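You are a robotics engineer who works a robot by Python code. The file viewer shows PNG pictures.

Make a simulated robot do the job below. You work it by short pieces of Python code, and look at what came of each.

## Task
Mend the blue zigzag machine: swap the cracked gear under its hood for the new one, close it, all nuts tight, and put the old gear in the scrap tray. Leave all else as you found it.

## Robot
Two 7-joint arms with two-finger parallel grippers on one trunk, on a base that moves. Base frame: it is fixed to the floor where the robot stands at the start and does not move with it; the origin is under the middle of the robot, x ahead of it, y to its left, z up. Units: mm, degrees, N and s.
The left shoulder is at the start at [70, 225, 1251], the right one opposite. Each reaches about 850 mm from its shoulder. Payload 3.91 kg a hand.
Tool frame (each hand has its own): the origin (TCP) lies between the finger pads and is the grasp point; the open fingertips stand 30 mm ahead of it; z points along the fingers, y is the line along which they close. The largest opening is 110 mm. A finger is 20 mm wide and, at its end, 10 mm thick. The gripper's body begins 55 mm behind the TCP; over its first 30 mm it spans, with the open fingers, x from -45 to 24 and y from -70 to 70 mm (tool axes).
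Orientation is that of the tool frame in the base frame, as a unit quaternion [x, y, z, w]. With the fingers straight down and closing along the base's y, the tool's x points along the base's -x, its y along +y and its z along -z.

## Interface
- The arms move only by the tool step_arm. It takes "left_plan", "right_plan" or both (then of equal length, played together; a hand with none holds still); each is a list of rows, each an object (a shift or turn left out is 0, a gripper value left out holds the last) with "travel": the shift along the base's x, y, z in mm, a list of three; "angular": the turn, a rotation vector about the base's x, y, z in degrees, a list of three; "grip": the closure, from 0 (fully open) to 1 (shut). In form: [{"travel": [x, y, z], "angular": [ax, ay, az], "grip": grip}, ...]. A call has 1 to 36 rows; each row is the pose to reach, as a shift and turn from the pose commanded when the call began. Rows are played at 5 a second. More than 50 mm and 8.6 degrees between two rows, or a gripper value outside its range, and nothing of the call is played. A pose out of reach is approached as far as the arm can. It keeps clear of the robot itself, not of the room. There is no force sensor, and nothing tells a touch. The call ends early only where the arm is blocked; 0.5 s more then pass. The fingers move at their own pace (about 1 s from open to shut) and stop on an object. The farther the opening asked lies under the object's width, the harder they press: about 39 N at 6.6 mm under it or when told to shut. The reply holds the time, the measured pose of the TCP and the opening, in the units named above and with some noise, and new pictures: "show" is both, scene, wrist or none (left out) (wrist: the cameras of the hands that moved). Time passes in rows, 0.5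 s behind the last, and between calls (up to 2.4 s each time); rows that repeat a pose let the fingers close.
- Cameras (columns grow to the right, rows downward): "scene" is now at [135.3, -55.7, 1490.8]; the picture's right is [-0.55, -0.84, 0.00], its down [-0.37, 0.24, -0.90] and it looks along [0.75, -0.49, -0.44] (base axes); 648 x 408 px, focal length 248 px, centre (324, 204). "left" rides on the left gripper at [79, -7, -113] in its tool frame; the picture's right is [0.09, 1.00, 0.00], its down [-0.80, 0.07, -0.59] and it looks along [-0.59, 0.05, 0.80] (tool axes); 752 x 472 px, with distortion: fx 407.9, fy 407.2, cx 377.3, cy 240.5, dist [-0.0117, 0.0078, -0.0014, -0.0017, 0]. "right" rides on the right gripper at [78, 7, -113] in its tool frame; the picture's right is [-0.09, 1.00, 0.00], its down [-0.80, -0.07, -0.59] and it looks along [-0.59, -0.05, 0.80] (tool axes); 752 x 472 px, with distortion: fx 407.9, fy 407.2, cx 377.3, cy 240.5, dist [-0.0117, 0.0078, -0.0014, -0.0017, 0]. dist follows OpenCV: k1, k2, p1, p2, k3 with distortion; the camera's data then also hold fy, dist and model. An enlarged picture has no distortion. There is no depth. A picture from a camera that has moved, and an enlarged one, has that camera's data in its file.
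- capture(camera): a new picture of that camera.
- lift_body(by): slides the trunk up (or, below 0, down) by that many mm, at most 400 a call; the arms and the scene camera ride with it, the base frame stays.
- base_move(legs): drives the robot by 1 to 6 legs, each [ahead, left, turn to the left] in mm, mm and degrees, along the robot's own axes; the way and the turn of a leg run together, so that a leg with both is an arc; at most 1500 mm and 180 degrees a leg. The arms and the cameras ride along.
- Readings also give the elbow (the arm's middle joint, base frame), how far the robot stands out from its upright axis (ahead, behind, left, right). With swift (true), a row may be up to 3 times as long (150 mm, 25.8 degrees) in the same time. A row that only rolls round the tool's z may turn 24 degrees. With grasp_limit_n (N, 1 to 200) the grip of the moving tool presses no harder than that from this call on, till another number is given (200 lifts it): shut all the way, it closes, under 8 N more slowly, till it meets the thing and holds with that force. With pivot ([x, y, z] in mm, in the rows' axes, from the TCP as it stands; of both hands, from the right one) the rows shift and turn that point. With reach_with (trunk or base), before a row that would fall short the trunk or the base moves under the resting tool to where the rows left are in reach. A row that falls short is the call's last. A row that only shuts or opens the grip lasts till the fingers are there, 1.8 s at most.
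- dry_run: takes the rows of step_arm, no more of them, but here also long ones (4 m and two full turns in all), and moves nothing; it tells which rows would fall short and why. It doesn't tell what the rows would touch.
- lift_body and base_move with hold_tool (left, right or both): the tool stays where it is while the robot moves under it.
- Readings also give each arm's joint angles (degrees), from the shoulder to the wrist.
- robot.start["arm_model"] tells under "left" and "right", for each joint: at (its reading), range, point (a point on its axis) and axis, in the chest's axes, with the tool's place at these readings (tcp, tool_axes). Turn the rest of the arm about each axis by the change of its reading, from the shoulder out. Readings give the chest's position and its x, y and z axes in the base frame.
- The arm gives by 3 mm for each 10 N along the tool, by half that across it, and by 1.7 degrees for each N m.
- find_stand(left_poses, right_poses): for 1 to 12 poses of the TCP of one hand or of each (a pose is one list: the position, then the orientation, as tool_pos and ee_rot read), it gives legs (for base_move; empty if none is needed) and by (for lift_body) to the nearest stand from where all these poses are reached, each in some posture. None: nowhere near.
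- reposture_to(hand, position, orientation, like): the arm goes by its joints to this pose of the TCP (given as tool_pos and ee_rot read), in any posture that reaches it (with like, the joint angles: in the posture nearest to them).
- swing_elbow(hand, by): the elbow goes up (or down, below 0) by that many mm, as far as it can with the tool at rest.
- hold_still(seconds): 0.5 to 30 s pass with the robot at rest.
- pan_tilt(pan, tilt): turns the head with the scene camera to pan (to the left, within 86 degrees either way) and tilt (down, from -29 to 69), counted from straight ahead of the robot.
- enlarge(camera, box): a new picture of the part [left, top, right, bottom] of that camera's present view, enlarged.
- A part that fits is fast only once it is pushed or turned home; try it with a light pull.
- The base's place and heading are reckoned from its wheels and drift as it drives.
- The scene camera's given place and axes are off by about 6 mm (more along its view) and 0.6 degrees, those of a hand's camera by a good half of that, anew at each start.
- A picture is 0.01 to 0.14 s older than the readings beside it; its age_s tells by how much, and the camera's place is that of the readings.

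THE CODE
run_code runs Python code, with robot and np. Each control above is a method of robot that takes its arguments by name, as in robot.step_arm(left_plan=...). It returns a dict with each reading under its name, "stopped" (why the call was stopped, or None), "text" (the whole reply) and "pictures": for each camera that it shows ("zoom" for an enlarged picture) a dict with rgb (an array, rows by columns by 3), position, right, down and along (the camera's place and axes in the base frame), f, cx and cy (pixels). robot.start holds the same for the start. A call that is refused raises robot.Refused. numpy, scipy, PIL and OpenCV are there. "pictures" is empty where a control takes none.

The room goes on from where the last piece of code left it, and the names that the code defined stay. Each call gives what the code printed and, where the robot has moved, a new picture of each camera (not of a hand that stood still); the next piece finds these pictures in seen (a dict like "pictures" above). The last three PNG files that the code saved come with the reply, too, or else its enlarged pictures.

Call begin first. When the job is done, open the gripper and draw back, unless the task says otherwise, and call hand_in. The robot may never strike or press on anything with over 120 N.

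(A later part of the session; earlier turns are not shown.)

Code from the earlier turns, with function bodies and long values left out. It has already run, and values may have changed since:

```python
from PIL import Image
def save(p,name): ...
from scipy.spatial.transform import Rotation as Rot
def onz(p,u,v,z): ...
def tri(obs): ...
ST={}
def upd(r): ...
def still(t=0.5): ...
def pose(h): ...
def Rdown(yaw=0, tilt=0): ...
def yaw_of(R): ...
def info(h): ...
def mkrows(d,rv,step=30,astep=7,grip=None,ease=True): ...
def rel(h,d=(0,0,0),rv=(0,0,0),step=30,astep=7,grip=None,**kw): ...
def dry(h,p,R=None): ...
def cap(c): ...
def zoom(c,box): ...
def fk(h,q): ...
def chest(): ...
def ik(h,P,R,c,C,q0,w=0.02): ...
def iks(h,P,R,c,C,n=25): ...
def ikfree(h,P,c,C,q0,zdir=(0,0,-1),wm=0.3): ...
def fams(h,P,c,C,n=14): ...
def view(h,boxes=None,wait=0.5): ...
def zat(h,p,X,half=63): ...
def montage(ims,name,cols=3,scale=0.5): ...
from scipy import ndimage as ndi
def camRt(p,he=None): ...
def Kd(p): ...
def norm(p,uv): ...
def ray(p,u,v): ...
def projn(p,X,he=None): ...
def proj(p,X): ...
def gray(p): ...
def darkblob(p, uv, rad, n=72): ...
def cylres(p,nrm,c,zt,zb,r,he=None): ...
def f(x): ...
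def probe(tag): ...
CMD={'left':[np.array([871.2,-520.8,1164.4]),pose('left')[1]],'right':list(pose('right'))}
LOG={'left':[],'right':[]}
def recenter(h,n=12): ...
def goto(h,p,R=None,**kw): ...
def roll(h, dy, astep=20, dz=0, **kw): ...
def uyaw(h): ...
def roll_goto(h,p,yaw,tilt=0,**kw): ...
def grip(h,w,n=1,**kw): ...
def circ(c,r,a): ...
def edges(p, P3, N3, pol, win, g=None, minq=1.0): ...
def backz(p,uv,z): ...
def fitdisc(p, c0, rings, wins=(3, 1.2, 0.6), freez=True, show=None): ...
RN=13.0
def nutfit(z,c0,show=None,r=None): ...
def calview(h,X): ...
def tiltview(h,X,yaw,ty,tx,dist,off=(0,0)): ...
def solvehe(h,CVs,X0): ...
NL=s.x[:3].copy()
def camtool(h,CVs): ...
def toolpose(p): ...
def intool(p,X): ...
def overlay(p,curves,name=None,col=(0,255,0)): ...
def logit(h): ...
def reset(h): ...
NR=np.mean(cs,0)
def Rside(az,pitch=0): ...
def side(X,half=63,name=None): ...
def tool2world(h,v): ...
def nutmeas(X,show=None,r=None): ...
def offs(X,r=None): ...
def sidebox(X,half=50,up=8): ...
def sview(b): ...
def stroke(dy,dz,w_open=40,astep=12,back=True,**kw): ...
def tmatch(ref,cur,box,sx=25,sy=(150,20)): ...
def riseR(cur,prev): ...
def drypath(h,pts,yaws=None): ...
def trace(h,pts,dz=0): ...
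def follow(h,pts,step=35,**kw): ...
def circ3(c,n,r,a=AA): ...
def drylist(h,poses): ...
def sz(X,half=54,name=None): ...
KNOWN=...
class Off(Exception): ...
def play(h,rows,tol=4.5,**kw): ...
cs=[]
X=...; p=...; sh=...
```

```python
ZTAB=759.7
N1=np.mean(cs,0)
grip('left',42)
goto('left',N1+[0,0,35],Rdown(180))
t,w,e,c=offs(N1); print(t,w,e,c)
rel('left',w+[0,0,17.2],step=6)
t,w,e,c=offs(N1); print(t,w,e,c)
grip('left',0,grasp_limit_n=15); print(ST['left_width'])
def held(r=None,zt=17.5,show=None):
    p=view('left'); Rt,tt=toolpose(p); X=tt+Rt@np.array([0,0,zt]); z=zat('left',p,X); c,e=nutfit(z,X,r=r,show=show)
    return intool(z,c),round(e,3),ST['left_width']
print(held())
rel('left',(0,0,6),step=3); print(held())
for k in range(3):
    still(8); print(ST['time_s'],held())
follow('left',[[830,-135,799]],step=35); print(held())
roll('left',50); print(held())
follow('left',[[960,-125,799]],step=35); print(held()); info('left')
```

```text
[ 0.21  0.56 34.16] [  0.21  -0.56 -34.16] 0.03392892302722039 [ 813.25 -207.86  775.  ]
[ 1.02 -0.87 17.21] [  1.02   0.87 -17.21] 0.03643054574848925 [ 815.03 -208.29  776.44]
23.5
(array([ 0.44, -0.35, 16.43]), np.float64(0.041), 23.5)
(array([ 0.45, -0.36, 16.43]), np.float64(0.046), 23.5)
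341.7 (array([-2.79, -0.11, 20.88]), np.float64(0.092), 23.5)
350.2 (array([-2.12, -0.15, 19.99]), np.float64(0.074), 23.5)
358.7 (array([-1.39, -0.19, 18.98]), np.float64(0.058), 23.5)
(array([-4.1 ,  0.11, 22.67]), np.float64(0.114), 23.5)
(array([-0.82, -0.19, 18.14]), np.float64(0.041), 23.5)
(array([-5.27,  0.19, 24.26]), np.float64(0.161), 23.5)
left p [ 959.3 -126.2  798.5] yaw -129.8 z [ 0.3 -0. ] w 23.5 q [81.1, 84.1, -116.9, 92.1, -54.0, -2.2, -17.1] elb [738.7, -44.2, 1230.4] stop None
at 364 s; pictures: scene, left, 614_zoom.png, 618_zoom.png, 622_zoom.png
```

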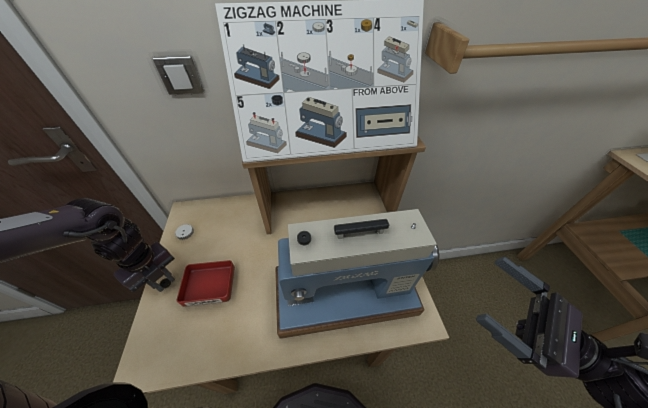

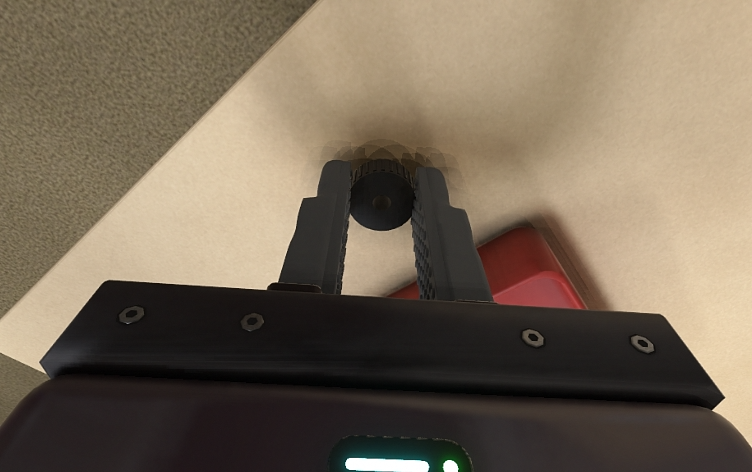

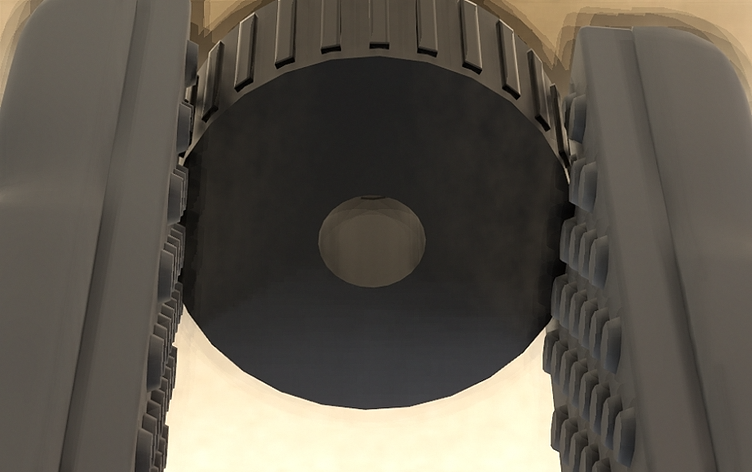

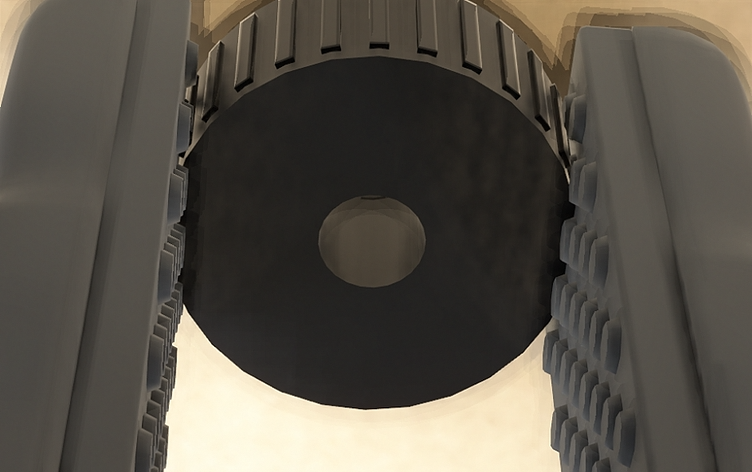

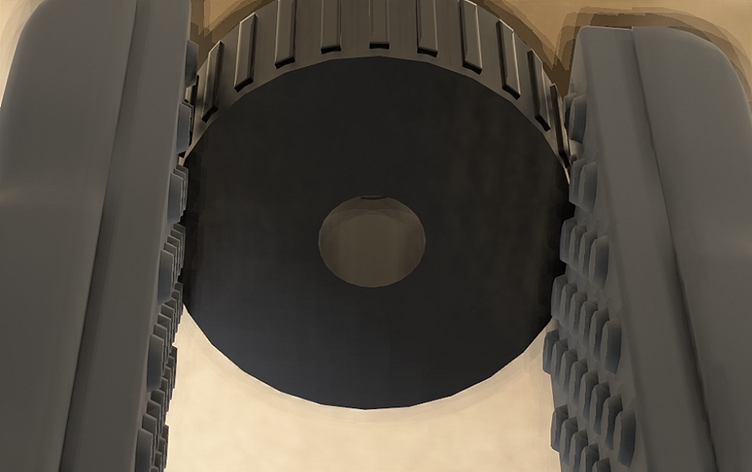

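```python
def nutfit(z,c0,show=None,r=None,arc=85,rh=3.29):
    r=r or RN
    c,_=fitdisc(z,c0,[(r,0,1,min(arc,80))],wins=(5,2.5),freez=False)
    return fitdisc(z,c,[(r,0,1,arc),(rh,0,0,70),(rh,0,0,50,180)],wins=(1.2,0.7,0.5),show=show)
def held(r=None,zt=17.5,show=None):
    p=view('left'); Rt,tt=toolpose(p); X=tt+Rt@np.array([0,0,zt]); z=zat('left',p,X); c,e=nutfit(z,X,r=r,show=show,arc=55)
    return intool(z,c),round(e,3),ST['left_width']
print(held())
rel('left',(0,0,-6.5),step=2); info('left')
def release(h,w0,w1): return play(h,[{'grip':1-w/110} for w in list(np.linspace(w0,w1,5))+[w1]])
release('left',24,42)
rel('left',(0,0,25),step=10)
t,w,e,c=offs([960,-125,775.7]); print(t,w,e,c); PK1=c.copy()
UP=[[950,-200,880],[930,-335,950],[925,-355,1030],[920,-380,1105],[910,-470,1120],[895,-527,1125]]
rel('left',(0,0,40)); roll('left',240-uyaw('left'))
for P in UP:
    t0=ST['time_s']; follow('left',[P],step=25); info('left'); print(ST['time_s']-t0,ST['chest position'])
```

```text
(array([-0.81, -0.19, 18.09]), np.float64(0.07), 23.5)
left p [ 959.3 -124.3  794. ] yaw -129.8 z [ 0.3 -0. ] w 23.5 q [80.4, 83.7, -117.1, 91.4, -53.0, -2.0, -17.3] elb [741.3, -44.2, 1231.0] stop None
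[-2.09  0.64 41.62] [ -0.85  -2.02 -41.62] 0.07310190316148368 [ 958.44 -125.34  775.24]
left p [ 950.9 -198.8  881.4] yaw -120.1 z [0.4 0.1] w 41.5 q [85.7, 87.2, -105.5, 109.1, -70.9, -6.9, 5.8] elb [724.1, -41.4, 1241.7] stop None
1.3000000000000114 [492.4, -520.5, 1246.1]
left p [ 927.1 -335.2  950.2] yaw -120.1 z [0.2 0.3] w 41.5 q [96.4, 71.4, -104.2, 123.1, -82.1, -3.2, 36.4] elb [797.7, -80.6, 1256.7] stop None
1.8999999999999773 [491.6, -520.7, 1247.8]
left p [ 924.  -353.  1030.1] yaw -120.1 z [0.2 0.3] w 41.5 q [125.6, 66.0, -120.1, 127.4, -84.0, 12.3, 43.4] elb [800.7, -94.8, 1319.7] stop None
1.3000000000000114 [492.8, -519.9, 1246.6]
left p [ 920.6 -379.2 1104.5] yaw -120.1 z [0.2 0.3] w 41.5 q [142.7, 57.1, -124.9, 126.7, -83.8, 27.5, 47.6] elb [794.2, -116.1, 1384.1] stop None
1.6000000000000227 [492.8, -520.1, 1246.8]
left p [ 908.9 -469.7 1120.2] yaw -120.0 z [0.1 0.2] w 41.5 q [142.4, 39.1, -121.9, 123.5, -72.2, 34.4, 63.6] elb [810.9, -192.2, 1433.1] stop None
1.3999999999999773 [492.8, -520.4, 1246.5]
left p [ 895.1 -526.8 1124. ] yaw -120.1 z [0.2 0.3] w 41.5 q [139.2, 29.7, -116.5, 119.6, -69.4, 36.1, 71.6] elb [827.3, -239.7, 1444.8] stop None
1.1999999999999886 [492.4, -520.6, 1248.0]
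at 380 s; pictures: scene, left, 626_zoom.png, 632_zoom.png
```

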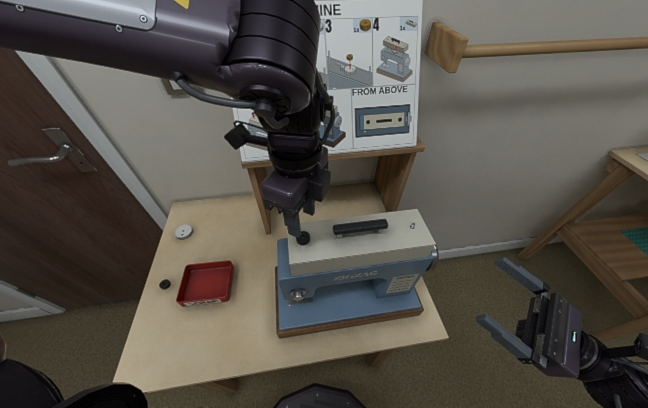

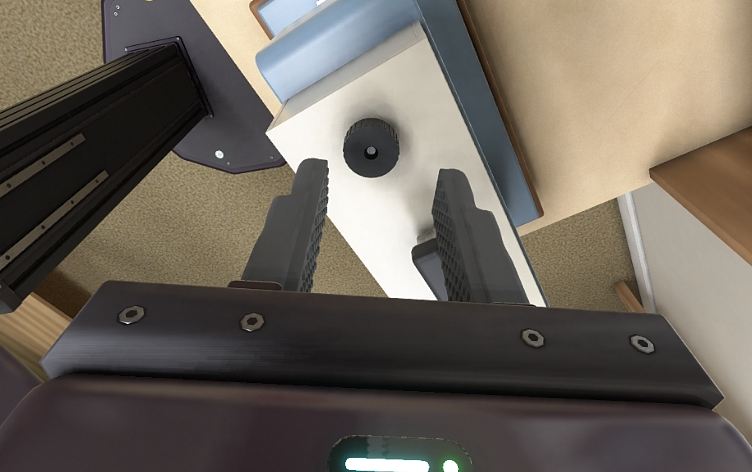

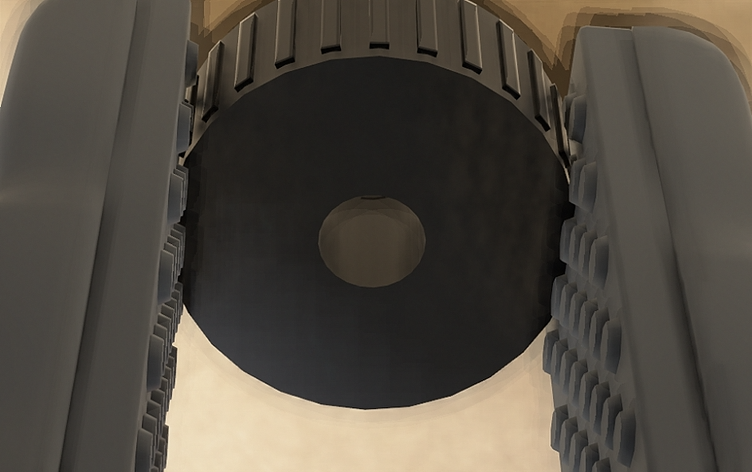

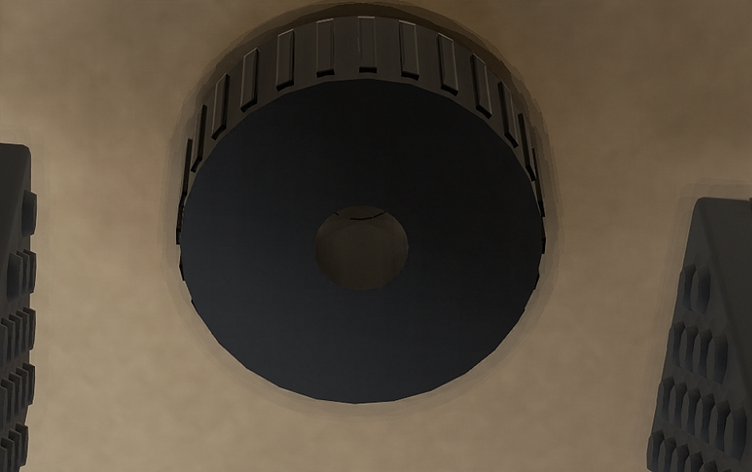

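```python
info('left')
for dz in (0,90,180):
    for x in (920,970):
        c,C=chest(); c=c+[0,0,dz]; q=np.array(ST['left_joint angles'],float); out=[]
        for P in ([900,-527,1110],[x-10,-460,1105],[x,-410,1095],[x,-385,1030],[x,-360,950],[x,-250,870],[960,-125,792]):
            q,e,y,el,m=ikfree('left',P,c,C,q); out.append('%.0f'%m+('!' if e>1 else ''))
        print(dz,x,out)
for dz in (0,90,180):
    c,C=chest(); c=c+[0,0,dz]; q=np.array(ST['left_joint angles'],float); out=[]
    for P in ([898,-635,1090],[898,-635,1170],[880,-500,1170],[850,-300,1170],[820,-260,1050],[815,-255,850]):
        q,e,y,el,m=ikfree('left',P,c,C,q); out.append('%.0f'%m+('!' if e>1 else ''))
    print('hood',dz,out)
```

```text
left p [ 895.1 -526.8 1124. ] yaw -120.1 z [0.2 0.3] w 41.5 q [139.2, 29.7, -116.5, 119.6, -69.4, 36.1, 71.6] elb [827.3, -239.7, 1444.8] stop None
0 920 ['18', '13', '9', '9', '10', '14', '27']
0 970 ['18', '13', '10', '10', '12', '14', '27']
90 920 ['19', '16', '12', '13', '16', '26', '35']
90 970 ['19', '15', '13', '14', '17', '24', '35']
180 920 ['20', '17', '15', '17', '23', '35', '40']
180 970 ['20', '17', '16', '18', '23', '32', '40']
hood 0 ['22', '20', '14', '0!', '0!', '11']
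hood 90 ['22', '22', '17', '0!', '0!', '25']
hood 180 ['21', '22', '19', '0!', '9', '42']
at 380 s; pictures: none, as the robot has not moved
```

```python
r=upd(robot.lift_body(by=165,hold_tool='both')); print(r['text'])
reset('left'); reset('right')
goto('left',NL+[0,0,50],Rdown(240))
roll('left',-60); roll('left',-60); roll('left',-55); roll('left',-50); recenter('left')
goto('left',NL+[0,0,40],Rdown(15)); info('left'); info('right')
r=upd(robot.pan_tilt(pan=10,tilt=55))
```

```text
time_s: 383.1
left_tool_pos: [895.5, -526.8, 1123.7]
left_ee_rot: [0.866, 0.499, 0.003, -0.001]
left_width: 41.5
left_joint angles: [119.4, 24.6, -127.8, 119.5, -56.4, 11.6, 74.5]
left_elbow: [886.5, -276.6, 1538.4]
right_tool_pos: [754.2, -850.9, 1040.0]
right_ee_rot: [0.549, 0.245, 0.731, -0.323]
right_width: 110.0
right_joint angles: [18.6, 59.6, -96.2, 75.1, 84.2, 57.8, -91.5]
right_elbow: [482.9, -1011.2, 1253.9]
trunk travel left (down, up): [-907.0, 33.0]
robot x, y, heading: [487.8, -521.6, -15.4]
stands out: [454.0, 265.0, 408.0, 540.0]
chest position: [492.4, -522.4, 1412.7]
chest axes: [[0.9652, -0.2616, -0.0031], [0.2616, 0.9652, 0.0012], [0.0027, -0.0019, 1.0]]
head pan, tilt: [10.0, 47.9]
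recenter left [-0.35  0.76  0.55  0.19  0.08  0.02] sd [0.38 0.19 0.3  0.21 0.18 0.11]
left p [ 890.8 -527.8 1099.1] yaw 15.4 z [-0.   0.2] w 41.5 q [119.2, 21.1, -132.6, 119.3, -50.8, 9.7, -148.2] elb [888.4, -297.2, 1538.5] stop None
right p [ 754.9 -851.4 1039.6] yaw -132.0 z [36.8 41. ] w 110.0 q [18.7, 59.8, -96.3, 75.2, 84.2, 57.7, -91.5] elb [482.9, -1011.2, 1253.9] stop None
at 390 s; pictures: scene, left
```

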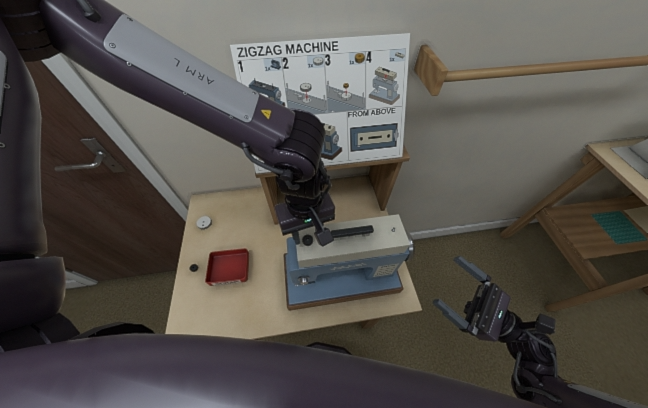

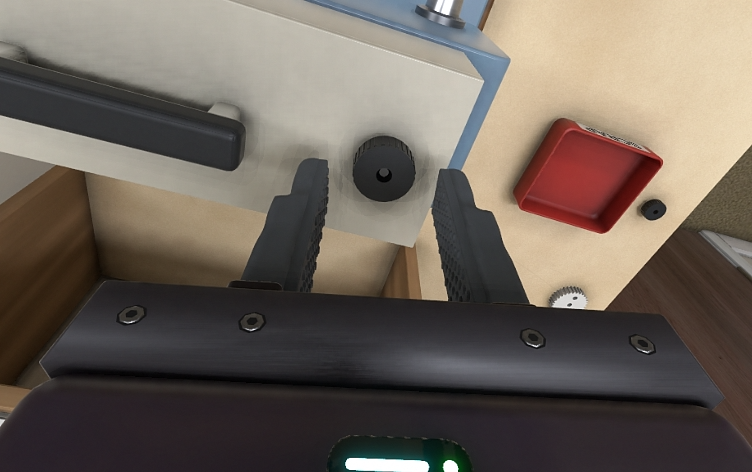

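```python
def nutfit(z,c0,show=None,r=None,arc=85,rh=3.29,hp=0):
    r=r or RN
    c,_=fitdisc(z,c0,[(r,0,1,min(arc,80))],wins=(5,2.5),freez=False)
    c,_=fitdisc(z,c,[(r,0,1,arc)],wins=(1.2,0.7))
    return fitdisc(z,c,[(r,0,1,arc),(rh,0,hp,70)],wins=(0.6,0.4),show=show)
def centre(X,zt,yaws=(100,190,280,190,100,10),r=None):
    res=[]
    for yaw in yaws:
        roll('left',yaw-uyaw('left')); t,w,e,c=offs(X,r=r); res.append(np.r_[t,w,c]); print(yaw,t,w,c,round(e,3))
    m=np.median(res,0); print('median',m)
    rel('left',m[3:6]+[0,0,zt]); return m[6:]
t,w,e,c=offs(NL); print(t,w,e,c)
rel('left',w+[0,0,17.5],step=8)
NL2=centre(NL,17.2)
SBL=sidebox(NL,half=40,up=0); SL=[sview(SBL)]; save(SL[0],'a.png')
```

```text
[-0.63  0.77 40.1 ] [  0.41   0.9  -40.1 ] 0.03580001929702692 [ 891.72 -528.64 1059.66]
100 [-0.02  0.19 16.63] [ -0.19  -0.01 -16.63] [ 891.7  -526.15 1058.98] 0.037
190 [-1.2  -0.6  16.66] [ -1.29   0.39 -16.66] [ 890.92 -527.52 1058.78] 0.041
280 [ 0.48 -0.87 17.28] [ -0.94   0.32 -17.28] [ 890.94 -528.01 1058.56] 0.031
190 [-1.11 -0.26 17.14] [ -1.14   0.06 -17.14] [ 890.99 -527.   1058.5 ] 0.04
100 [-1.01 -0.16 16.94] [ -0.02   1.02 -16.94] [ 891.09 -526.5  1057.93] 0.042
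10 [ 0.03 -0.09 17.03] [ -0.01  -0.09 -17.03] [ 891.9  -528.06 1058.64] 0.04
median [  -0.52   -0.21   16.99   -0.57    0.19  -16.99  891.04 -527.26 1058.6 ]
at 404 s; pictures: scene, left, a.png
```

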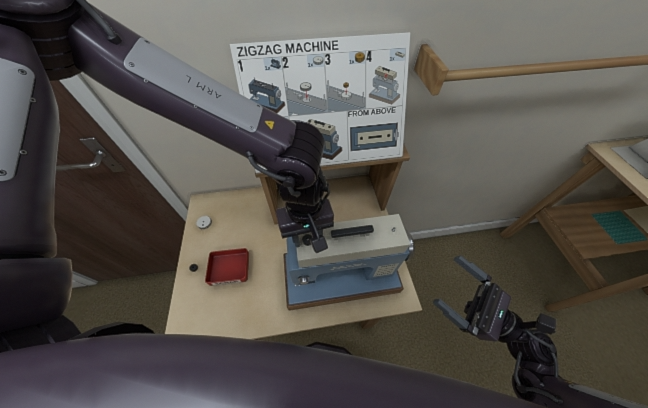

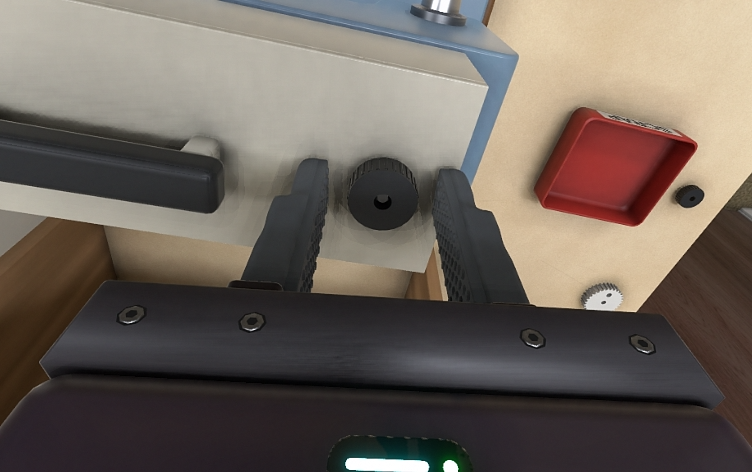

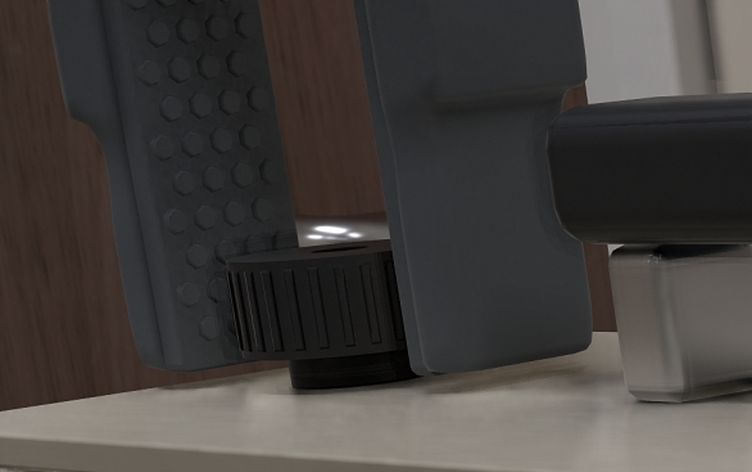

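```python
AXL=CMD['left'][0].copy(); print(AXL)
box=np.array([250,245,380,275]); tot=0
def unscrew_step(SBx,SLx,box,scale,X,tot,dy=280,pitch=1.0,r=None,**kw):
    stroke(dy,pitch*dy/360,**kw)
    SLx.append(sview(SBx)); a,qa=tmatch(SLx[-2],SLx[-1],tuple(box),sy=(30,20))
    box=box+np.round([a[0],a[1],a[0],a[1]]).astype(int); d=-a[1]/scale
    t,w,e,c=offs(X+[0,0,tot+d],r=r); print('d %.2f tot %.2f side %.2f q %.2f'%(d,tot+d,a[0]/scale,qa),t,w,c,round(e,3))
    return box,tot+d,d
for k in range(6):
    box,tot,d=unscrew_step(SBL,SL,box,7.2,NL,tot,grasp_limit_n=200)
    if k==0 and d<0.4: break
montage([s['rgb'] for s in SL[-4:]],'a.png',cols=2,scale=0.8)
```

```text
[ 890.54 -526.3  1076.76]
stroke 280 w 24.6 24.6 yaw cmd -70.0 meas -69.6 q7 117.5 None
d 0.84 tot 0.84 side -0.10 q 0.85 [ 0.43 -0.37 17.94] [ -0.36  -0.44 -17.94] [ 890.78 -527.99 1059.37] 0.032
stroke 280 w 24.4 24.4 yaw cmd -70.0 meas -69.6 q7 117.5 None
d 0.87 tot 1.70 side -0.88 q 0.90 [-0.43 -0.74 18.07] [  0.56  -0.66 -18.07] [ 891.99 -528.13 1060.65] 0.039
stroke 280 w 23.1 23.1 yaw cmd -70.0 meas -69.8 q7 116.8 None
d 1.02 tot 2.72 side -0.29 q 0.92 [ 0.13 -0.03 17.84] [ -0.13  -0.05 -17.84] [ 891.61 -528.37 1062.22] 0.034
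stroke 280 w 24.4 23.3 yaw cmd -70.0 meas -69.9 q7 117.9 None
d 1.06 tot 3.79 side 0.28 q 0.88 [-0.77 -0.71 18.25] [  0.88  -0.56 -18.25] [ 890.77 -527.89 1062.73] 0.045
stroke 280 w 24.3 23.2 yaw cmd -70.0 meas -69.9 q7 117.3 None
d 1.11 tot 4.90 side 0.57 q 0.84 [ 0.08 -0.3  18.06] [ -0.03  -0.31 -18.06] [ 890.63 -527.96 1062.99] 0.037
stroke 280 w 24.4 24.4 yaw cmd -70.0 meas -69.6 q7 117.0 None
d -0.13 tot 4.77 side -1.21 q 0.90 [-0.69  0.01 18.72] [  0.68   0.13 -18.72] [ 891.17 -527.95 1063.8 ] 0.039
at 474 s; pictures: scene, left, a.png
```

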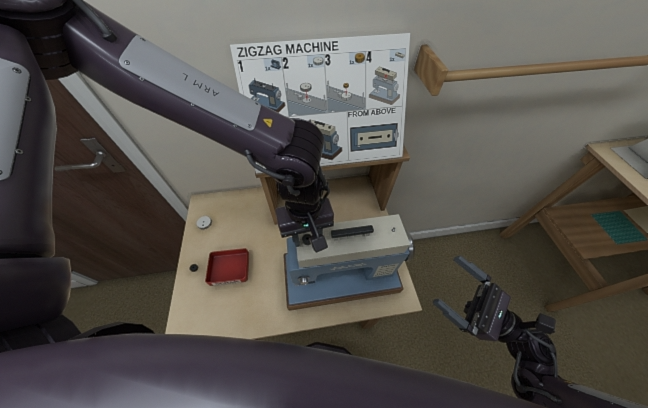

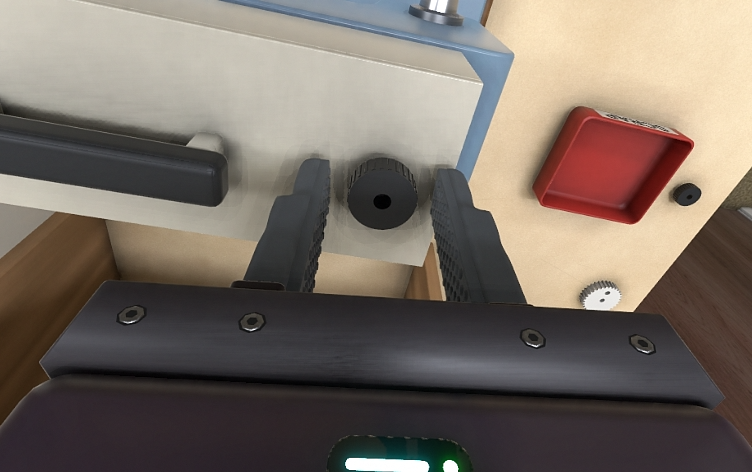

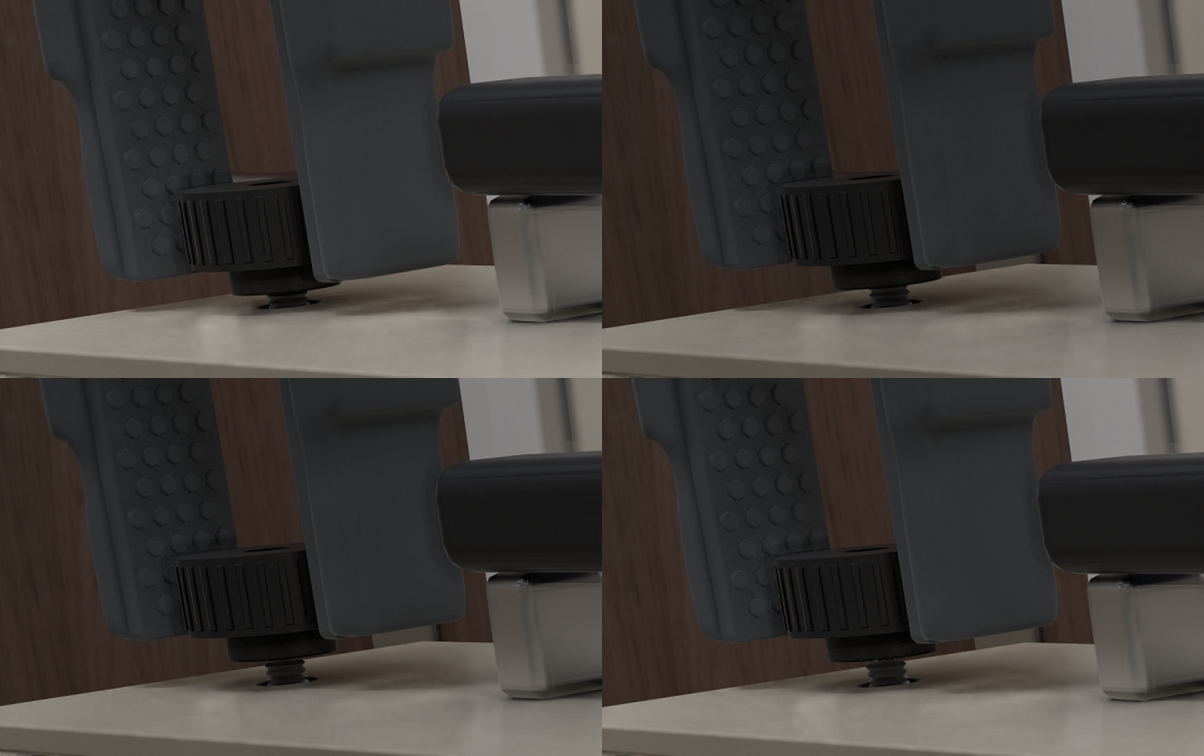

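```python
rel('left',(0.3,0,-3.7))
t,w,e,c=offs(NL+[0,0,4]); print(t); ZH=t[2]
grip('left',0,grasp_limit_n=15); print(ST['left_width'])
roll('left',40,astep=10,dz=0.5)
rel('left',(0,0,3),step=1.5); a=sview(SBL)
def heldxy(zt,r=None,rh=3.29,show=None):
    p=view('left'); Rt,tt=toolpose(p); X=tt+Rt@np.array([0,0,zt]); z=zat('left',p,X)
    c,e=fitdisc(z,X,[(r or RN,0,1,50),(r or RN,0,0,30,180)],wins=(3,1.5,0.7),freez=False)
    c,e=fitdisc(z,c,[(r or RN,0,1,50),(rh,0,0,180)],wins=(0.6,0.4),freez=False,show=show)
    return intool(z,c),round(e,3),ST['left_width']
h0=heldxy(ZH); print(h0)
assert abs(h0[0][0])<1.5
rel('left',(0,0,10),step=3); h1=heldxy(ZH); print(h1); assert abs(h1[0][0]-h0[0][0])<0.5
rel('left',(0,0,15),step=8)
roll('left',230-uyaw('left'),astep=15)
def carry(h,pts,wmin,step=15):
    for P in pts:
        follow(h,[P],step=step); print(np.round(CMD[h][0]),ST[h+'_width'],ST[h+'_joint angles'])
        if ST[h+'_width']<wmin: raise Off('lost')
carry('left',[[915,-460,1108],[930,-405,1100],[935,-380,1030],[935,-355,950],[945,-250,870],[990,-150,850],[1030,-122,830]],20)
print(heldxy(ZH)); save(a,'a.png')
```

```text
[ 0.27 -0.41 15.2 ]
25.2
(array([ 0.34, -0.19, 15.2 ]), np.float64(0.097), 25.2)
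(array([ 0.36, -0.19, 15.2 ]), np.float64(0.105), 25.2)
[ 915. -460. 1108.] 25.2 [107.3, 44.2, -118.1, 120.7, -70.3, 3.0, 48.9]
[ 930. -405. 1100.] 25.2 [108.7, 54.0, -122.1, 120.9, -70.2, 1.1, 39.0]
[ 935. -380. 1030.] 25.2 [97.4, 56.2, -123.5, 114.6, -63.4, -7.0, 30.6]
[ 935. -355.  950.] 25.2 [84.4, 56.0, -123.4, 105.2, -53.8, -12.2, 21.1]
[ 945. -250.  870.] 25.2 [69.9, 62.7, -121.2, 89.9, -41.1, -8.9, 0.9]
[ 990. -150.  850.] 25.2 [65.9, 62.0, -121.1, 69.9, -36.9, 5.2, -11.3]
[1030. -122.  830.] 25.2 [61.3, 53.3, -121.1, 50.7, -35.4, 15.9, -14.2]
(array([ 0.32, -0.2 , 15.2 ]), np.float64(0.087), 25.2)
at 499 s; pictures: scene, left, a.png
```

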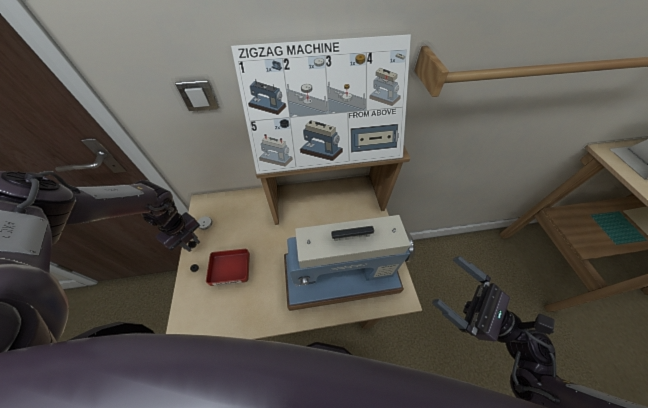

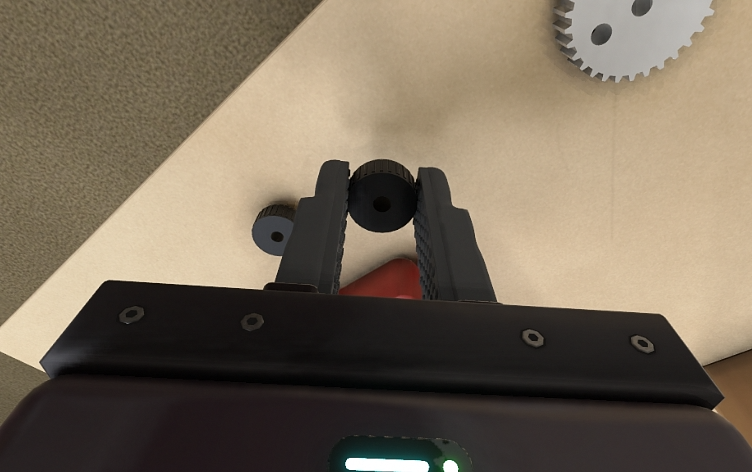

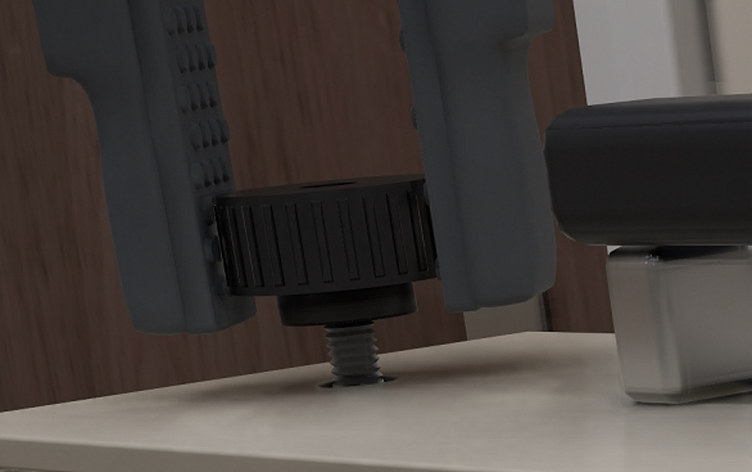

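```python
goto('left',[1022,-125,800],step=12); p=view('left'); dz=toolpose(p)[1]-CMD['left'][0]; print(dz,LOG['left'][-1])
goto('left',[1022,-125,791.3-np.clip((dz[2]+LOG['left'][-1][2])/2,-1.5,1.5)],step=3); info('left')
release('left',24,42)
rel('left',(0,0,25),step=10)
t,w,e,c=offs([1022,-125,775.7]); print(t,w,e,c); PK2=c.copy()
goto('left',[1040,-140,880]); info('left')
p=view('left'); G1=p
```

```text
[-0.72 -0.31 -1.37] [ 0.4   1.25 -0.6   0.06  0.41 -0.1 ]
left p [1021.1 -123.6  793. ] yaw -130.1 z [-0.4  0.1] w 25.2 q [55.8, 47.3, -123.4, 42.7, -29.7, 19.3, -10.7] elb [835.4, -163.3, 1282.5] stop None
[ 0.42 -0.73 42.68] [ -0.29   0.79 -42.68] 0.04153578372687239 [1021.54 -125.09  775.19]
left p [1037.7 -140.6  880.7] yaw -129.6 z [-0.3  0. ] w 42.0 q [71.4, 59.0, -122.1, 62.5, -42.1, 11.3, -13.2] elb [831.0, -122.6, 1348.3] stop None
at 506 s; pictures: scene, left, 781_zoom.png
```

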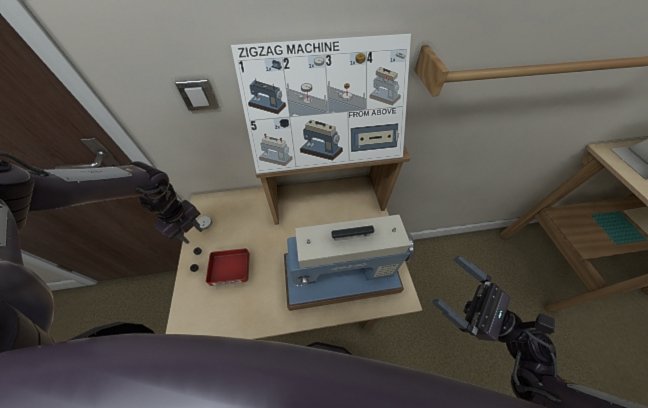

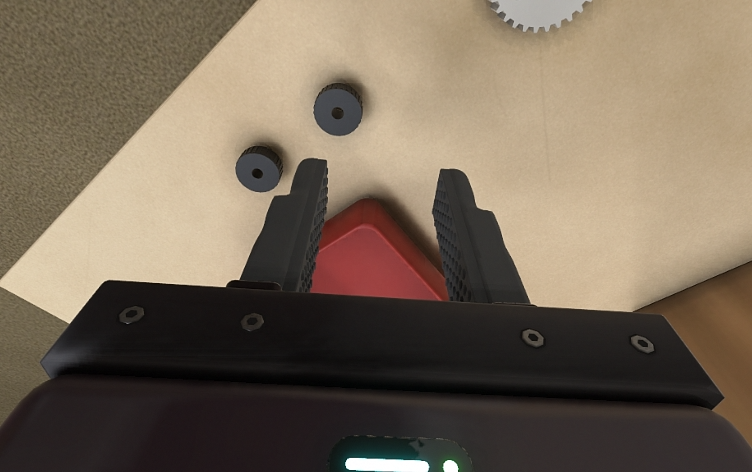

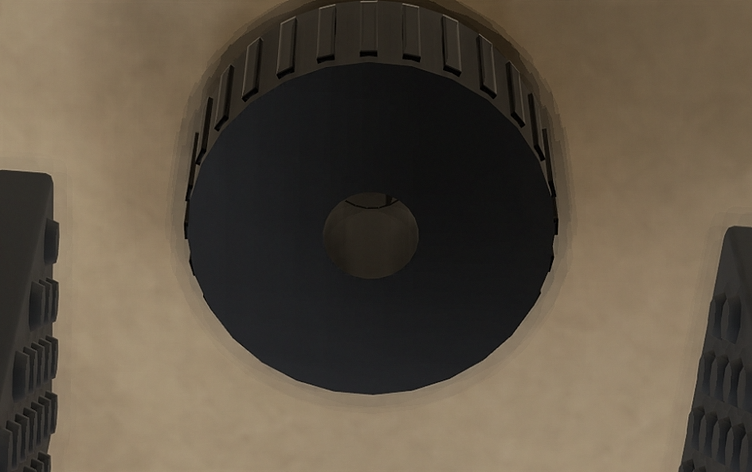

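```python
UP=[[945,-250,890],[935,-355,950],[935,-380,1030],[930,-405,1105],[915,-480,1130]]
follow('left',UP,step=25)
HC=np.array([(NL[0]+NR[0])/2,(NL[1]+NR[1])/2,1070.]); HY=3.82
grip('left',60)
roll_goto('left',HC+[0,0,100],180+HY); H1=view('left'); H1z=zat('left',H1,HC,half=140)
H1L=zat('left',H1,NL-[0,0,10]);H1R=zat('left',H1,NR-[0,0,10])
roll_goto('left',HC+[0,0,100],270+HY); H2=view('left'); H2z=zat('left',H2,HC,half=170)
recenter('left',6)
montage([H1z['rgb'],H2z['rgb']],'a.png',cols=2,scale=1); montage([H1L['rgb'],H1R['rgb']],'b.png',cols=2,scale=0.7)
SH0=sview([215,70,525,265]); save(SH0,'c.png')
```

```text
recenter left [ 0.65 -0.29  1.17  0.18  0.25  0.09] sd [0.3  0.78 0.43 0.19 0.12 0.28]
at 518 s; pictures: scene, left, a.png, b.png, c.png
```

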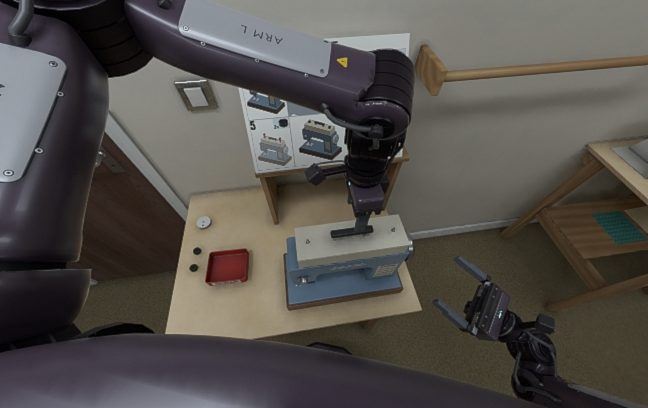

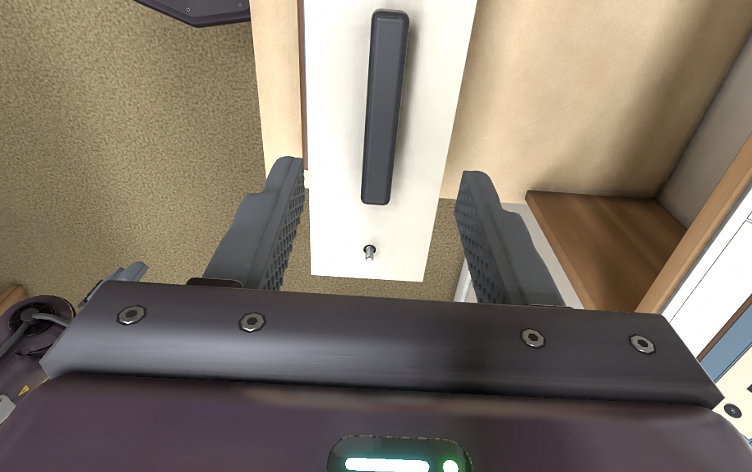

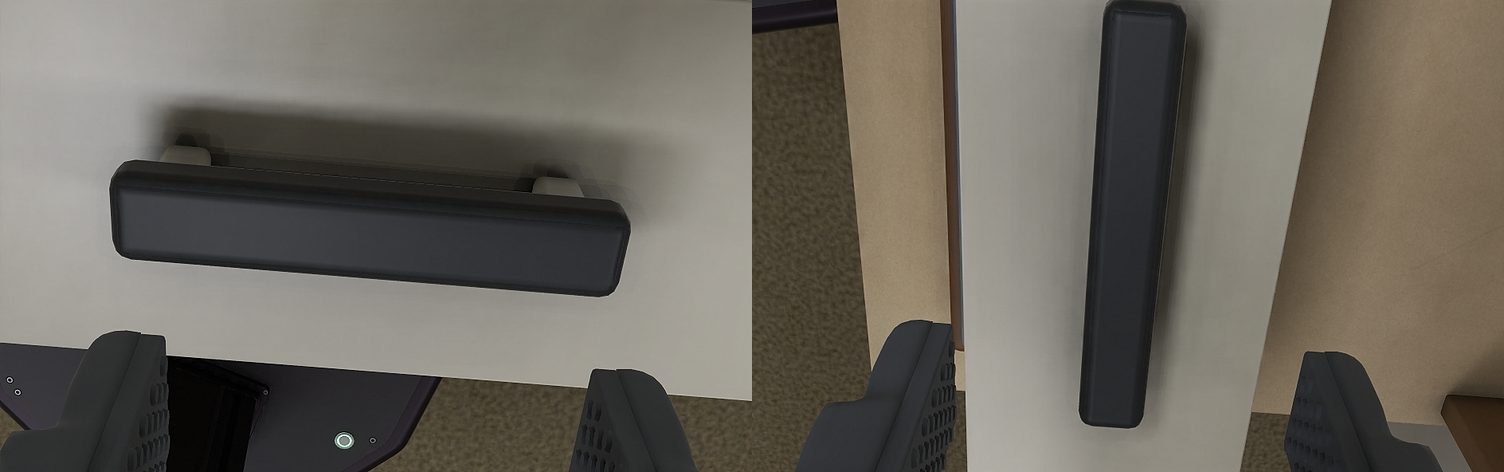

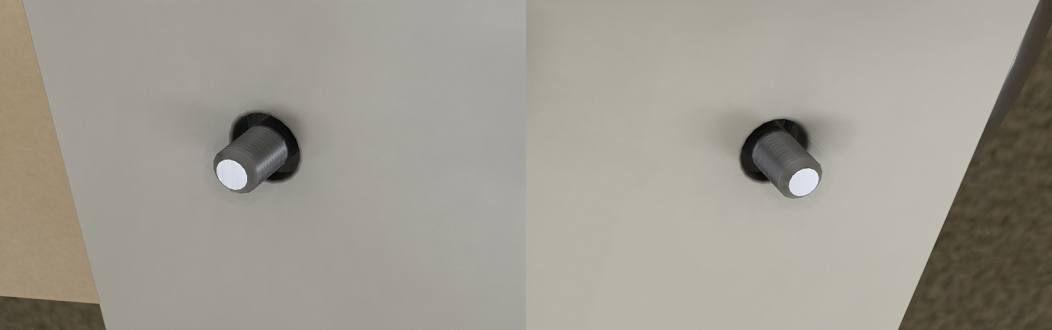

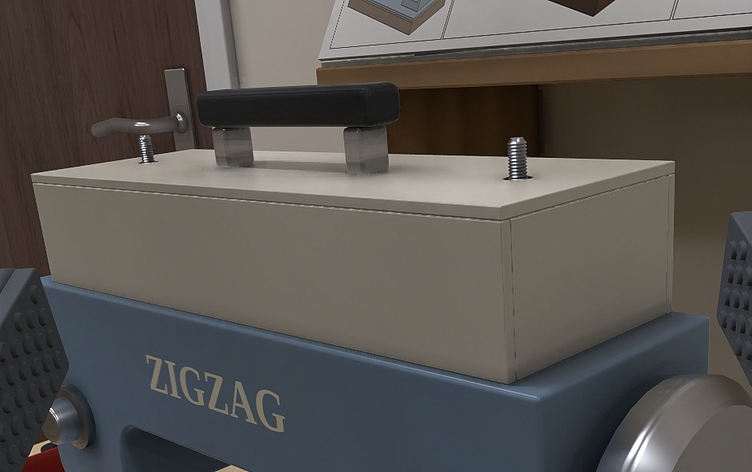

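```python
RM=Rot.from_euler('z',HY,degrees=True)
def tom(X): return RM.inv().apply(np.array(X)-[HC[0],HC[1],0])
def fromm(X): return RM.apply(X)+[HC[0],HC[1],0]
for n,(p,u,v,z) in dict(endL=(H1z,110,210,1071),endR=(H1z,625,255,1071),far=(H1z,370,277,1071),s1=(H2z,1091-752,220,1071),s2=(H2z,1167-752,220,1071),hoodfar=(H1z,500,381,1043),h1=(H2z,962-752,220,1043),h2=(H2z,1291-752,220,1043),hend=(H2,368,278,1043)).items(): print(n,tom(onz(p,u,v,z)))
# heights from the side camera along known verticals
def height(p,u,v,xy):
    o,d=ray(p,u,v); s=((np.array(xy)-o[:2])@d[:2])/(d[:2]@d[:2]); return (o+s*d)[2]
for n,(u,v,xy) in dict(studtip=(517,138,NR[:2]),studfoot=(517,178,NR[:2]),cornertop=(500,208,fromm([-43,-136,0])[:2]),cornerbot=(510,384,fromm([-43,-136,0])[:2]),bartop=(365,85,fromm([-9,-50,0])[:2]),barbot=(365,125,fromm([-9,-50,0])[:2]),postfoot=(360,175,fromm([-5,-41,0])[:2])).items(): print(n,height(SH0,u,v,xy))
grip('left',40)
goto('left',HC+[0,0,40],Rdown(270+HY)); info('left')
save(sview([280,40,440,140]),'a.png')
```

```text
endL [   1.4    53.17 1071.  ]
endR [   0.64  -51.03 1071.  ]
far [  -8.29    0.3  1071.  ]
s1 [  -8.98    3.61 1071.  ]
s2 [   9.22    5.08 1071.  ]
hoodfar [ -43.99  -34.75 1043.  ]
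h1 [ -44.26   -8.81 1043.  ]
h2 [  44.85   -1.6  1043.  ]
hend [   0.45 -139.16 1043.  ]
studtip 1056.1374237780688
studfoot 1044.1157271315192
cornertop 1043.2779024665238
cornerbot 994.1535278904964
bartop 1074.2036252005198
barbot 1061.3810370763586
postfoot 1043.9359417619228
left p [ 898.8 -634.2 1109. ] yaw -86.4 z [ 0.  -0.5] w 39.9 q [105.9, 9.9, -115.2, 100.5, -64.7, 11.1, 108.7] elb [904.1, -363.4, 1486.6] stop None
at 520 s; pictures: scene, left, a.png
```

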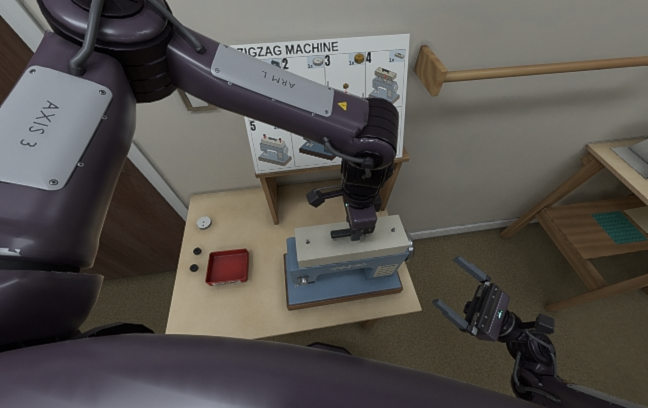

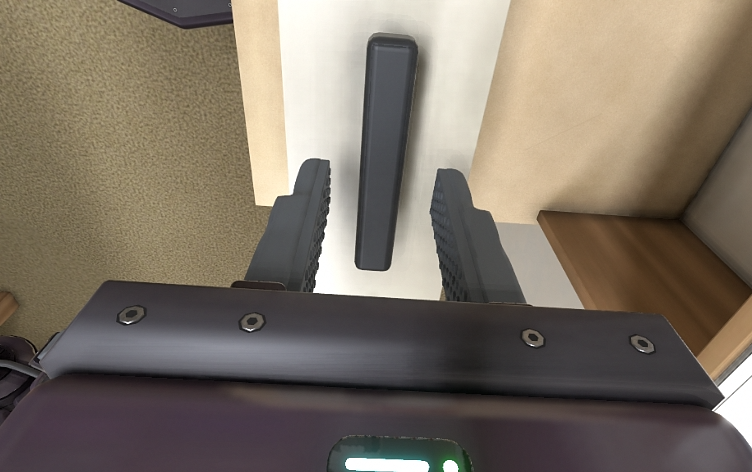

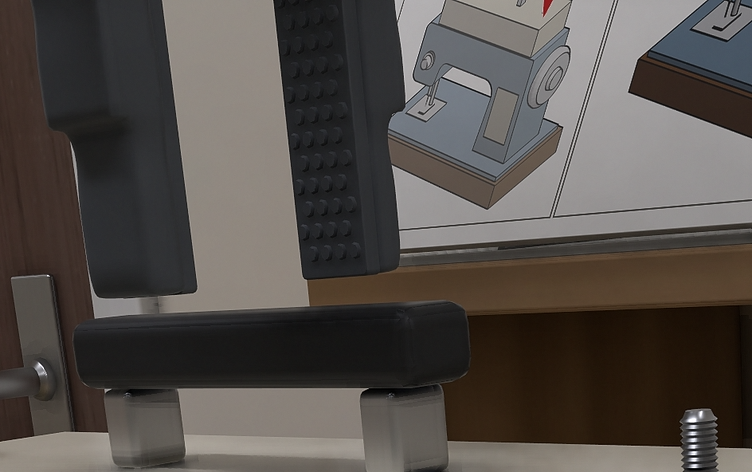

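```python
def barmeas(zbar=1071.5,show=None):
    p=view('left'); Rt,tt=toolpose(p); z=zat('left',p,[tt[0],tt[1],zbar],half=190); g=ndi.gaussian_filter(gray(z),1.0); out=[]
    for sgn in (1,-1):
        xs=np.r_[np.linspace(22,40,10),np.linspace(-38,-25,6)]
        P=np.array([tt+Rt@[x,9*sgn,0] for x in xs]); P[:,2]=zbar; N=np.tile(Rt@[0,sgn,0],(len(xs),1))
        e,i=edges(z,P,N,1,3,g); out.append(np.array([intool(z,X) for X in backz(z,e,zbar)]))
    fits=[np.polyfit(o[:,0],o[:,1],1) for o in out]; m=np.mean(fits,0)
    return dict(y=round(m[1],2),ang=round(np.degrees(m[0]),2),w=round(fits[0][1]-fits[1][1],2)),z
goto('left',HC+[0,0,8],Rdown(270+HY),step=10)
m,z=barmeas(); print(m); save(z,'a.png')
```

```text
{'y': np.float64(-0.95), 'ang': np.float64(-0.06), 'w': np.float64(17.8)}
at 522 s; pictures: scene, left, a.png
```

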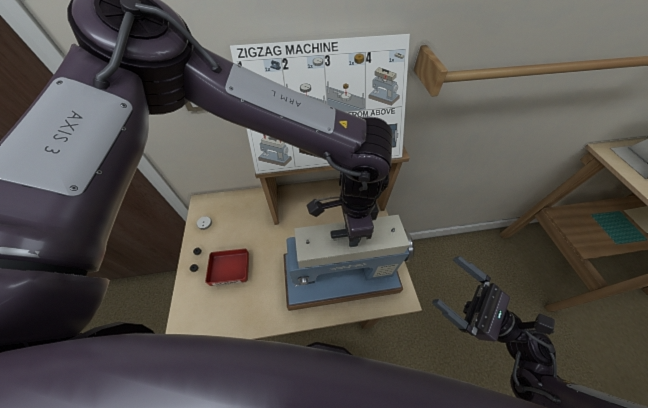

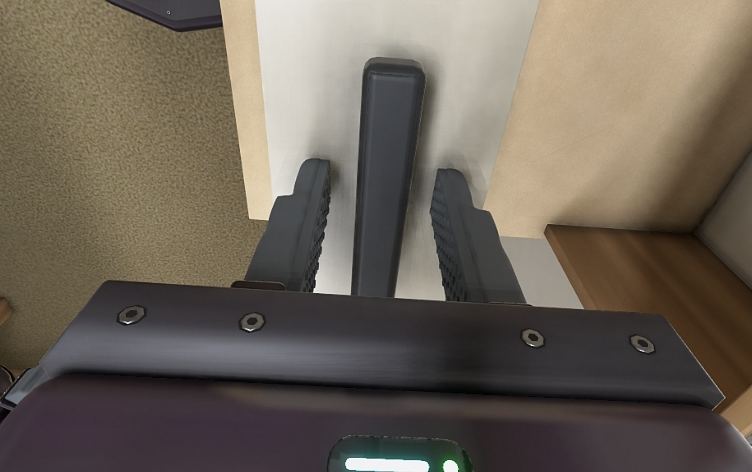

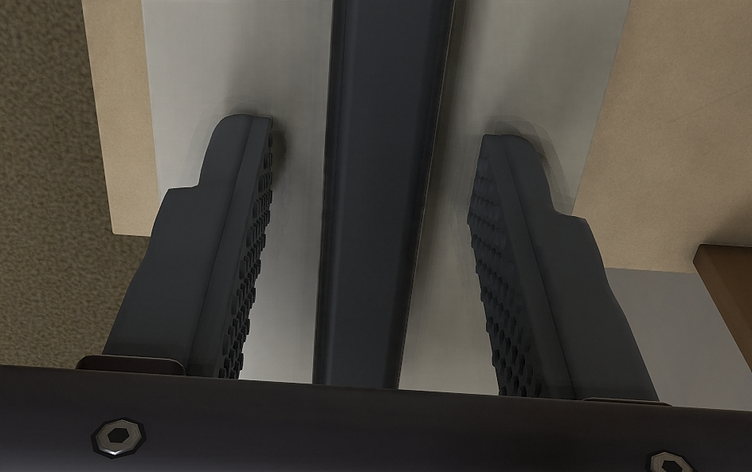

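```python
rel('left',tool2world('left',[0,-0.8,0])); print(barmeas()[0])
grip('left',0,grasp_limit_n=200); info('left'); print(barmeas()[0])
HOODCMD=[CMD['left'][0].copy(),CMD['left'][1]]; print(HOODCMD[0])
HREF=view('left'); HREFz=zoom('left',[300,20,490,140]); SHB=[215,20,525,215]; SH1=sview(SHB); 
rel('left',(0,0,15),step=4); info('left')
a=sview(SHB); b=zoom('left',[300,20,490,140])
montage([SH1['rgb'],a['rgb'],HREFz['rgb'],b['rgb']],'a.png',cols=2,scale=0.9)
```

```text
{'y': np.float64(-0.01), 'ang': np.float64(-0.04), 'w': np.float64(17.65)}
left p [ 896.5 -634.4 1075.8] yaw -86.4 z [-0.1 -0.4] w 17.9 q [102.9, 8.3, -118.4, 98.7, -61.5, 8.4, 108.3] elb [906.5, -369.6, 1471.2] stop None
{'y': np.float64(-0.22), 'ang': np.float64(0.04), 'w': np.float64(17.84)}
[ 897.1  -635.34 1078.  ]
left p [ 896.1 -634.3 1091.6] yaw -86.4 z [-0.1 -0.4] w 17.9 q [104.3, 9.0, -116.9, 99.7, -62.9, 9.7, 108.7] elb [907.2, -369.2, 1479.1] stop None
at 526 s; pictures: scene, left, a.png
```

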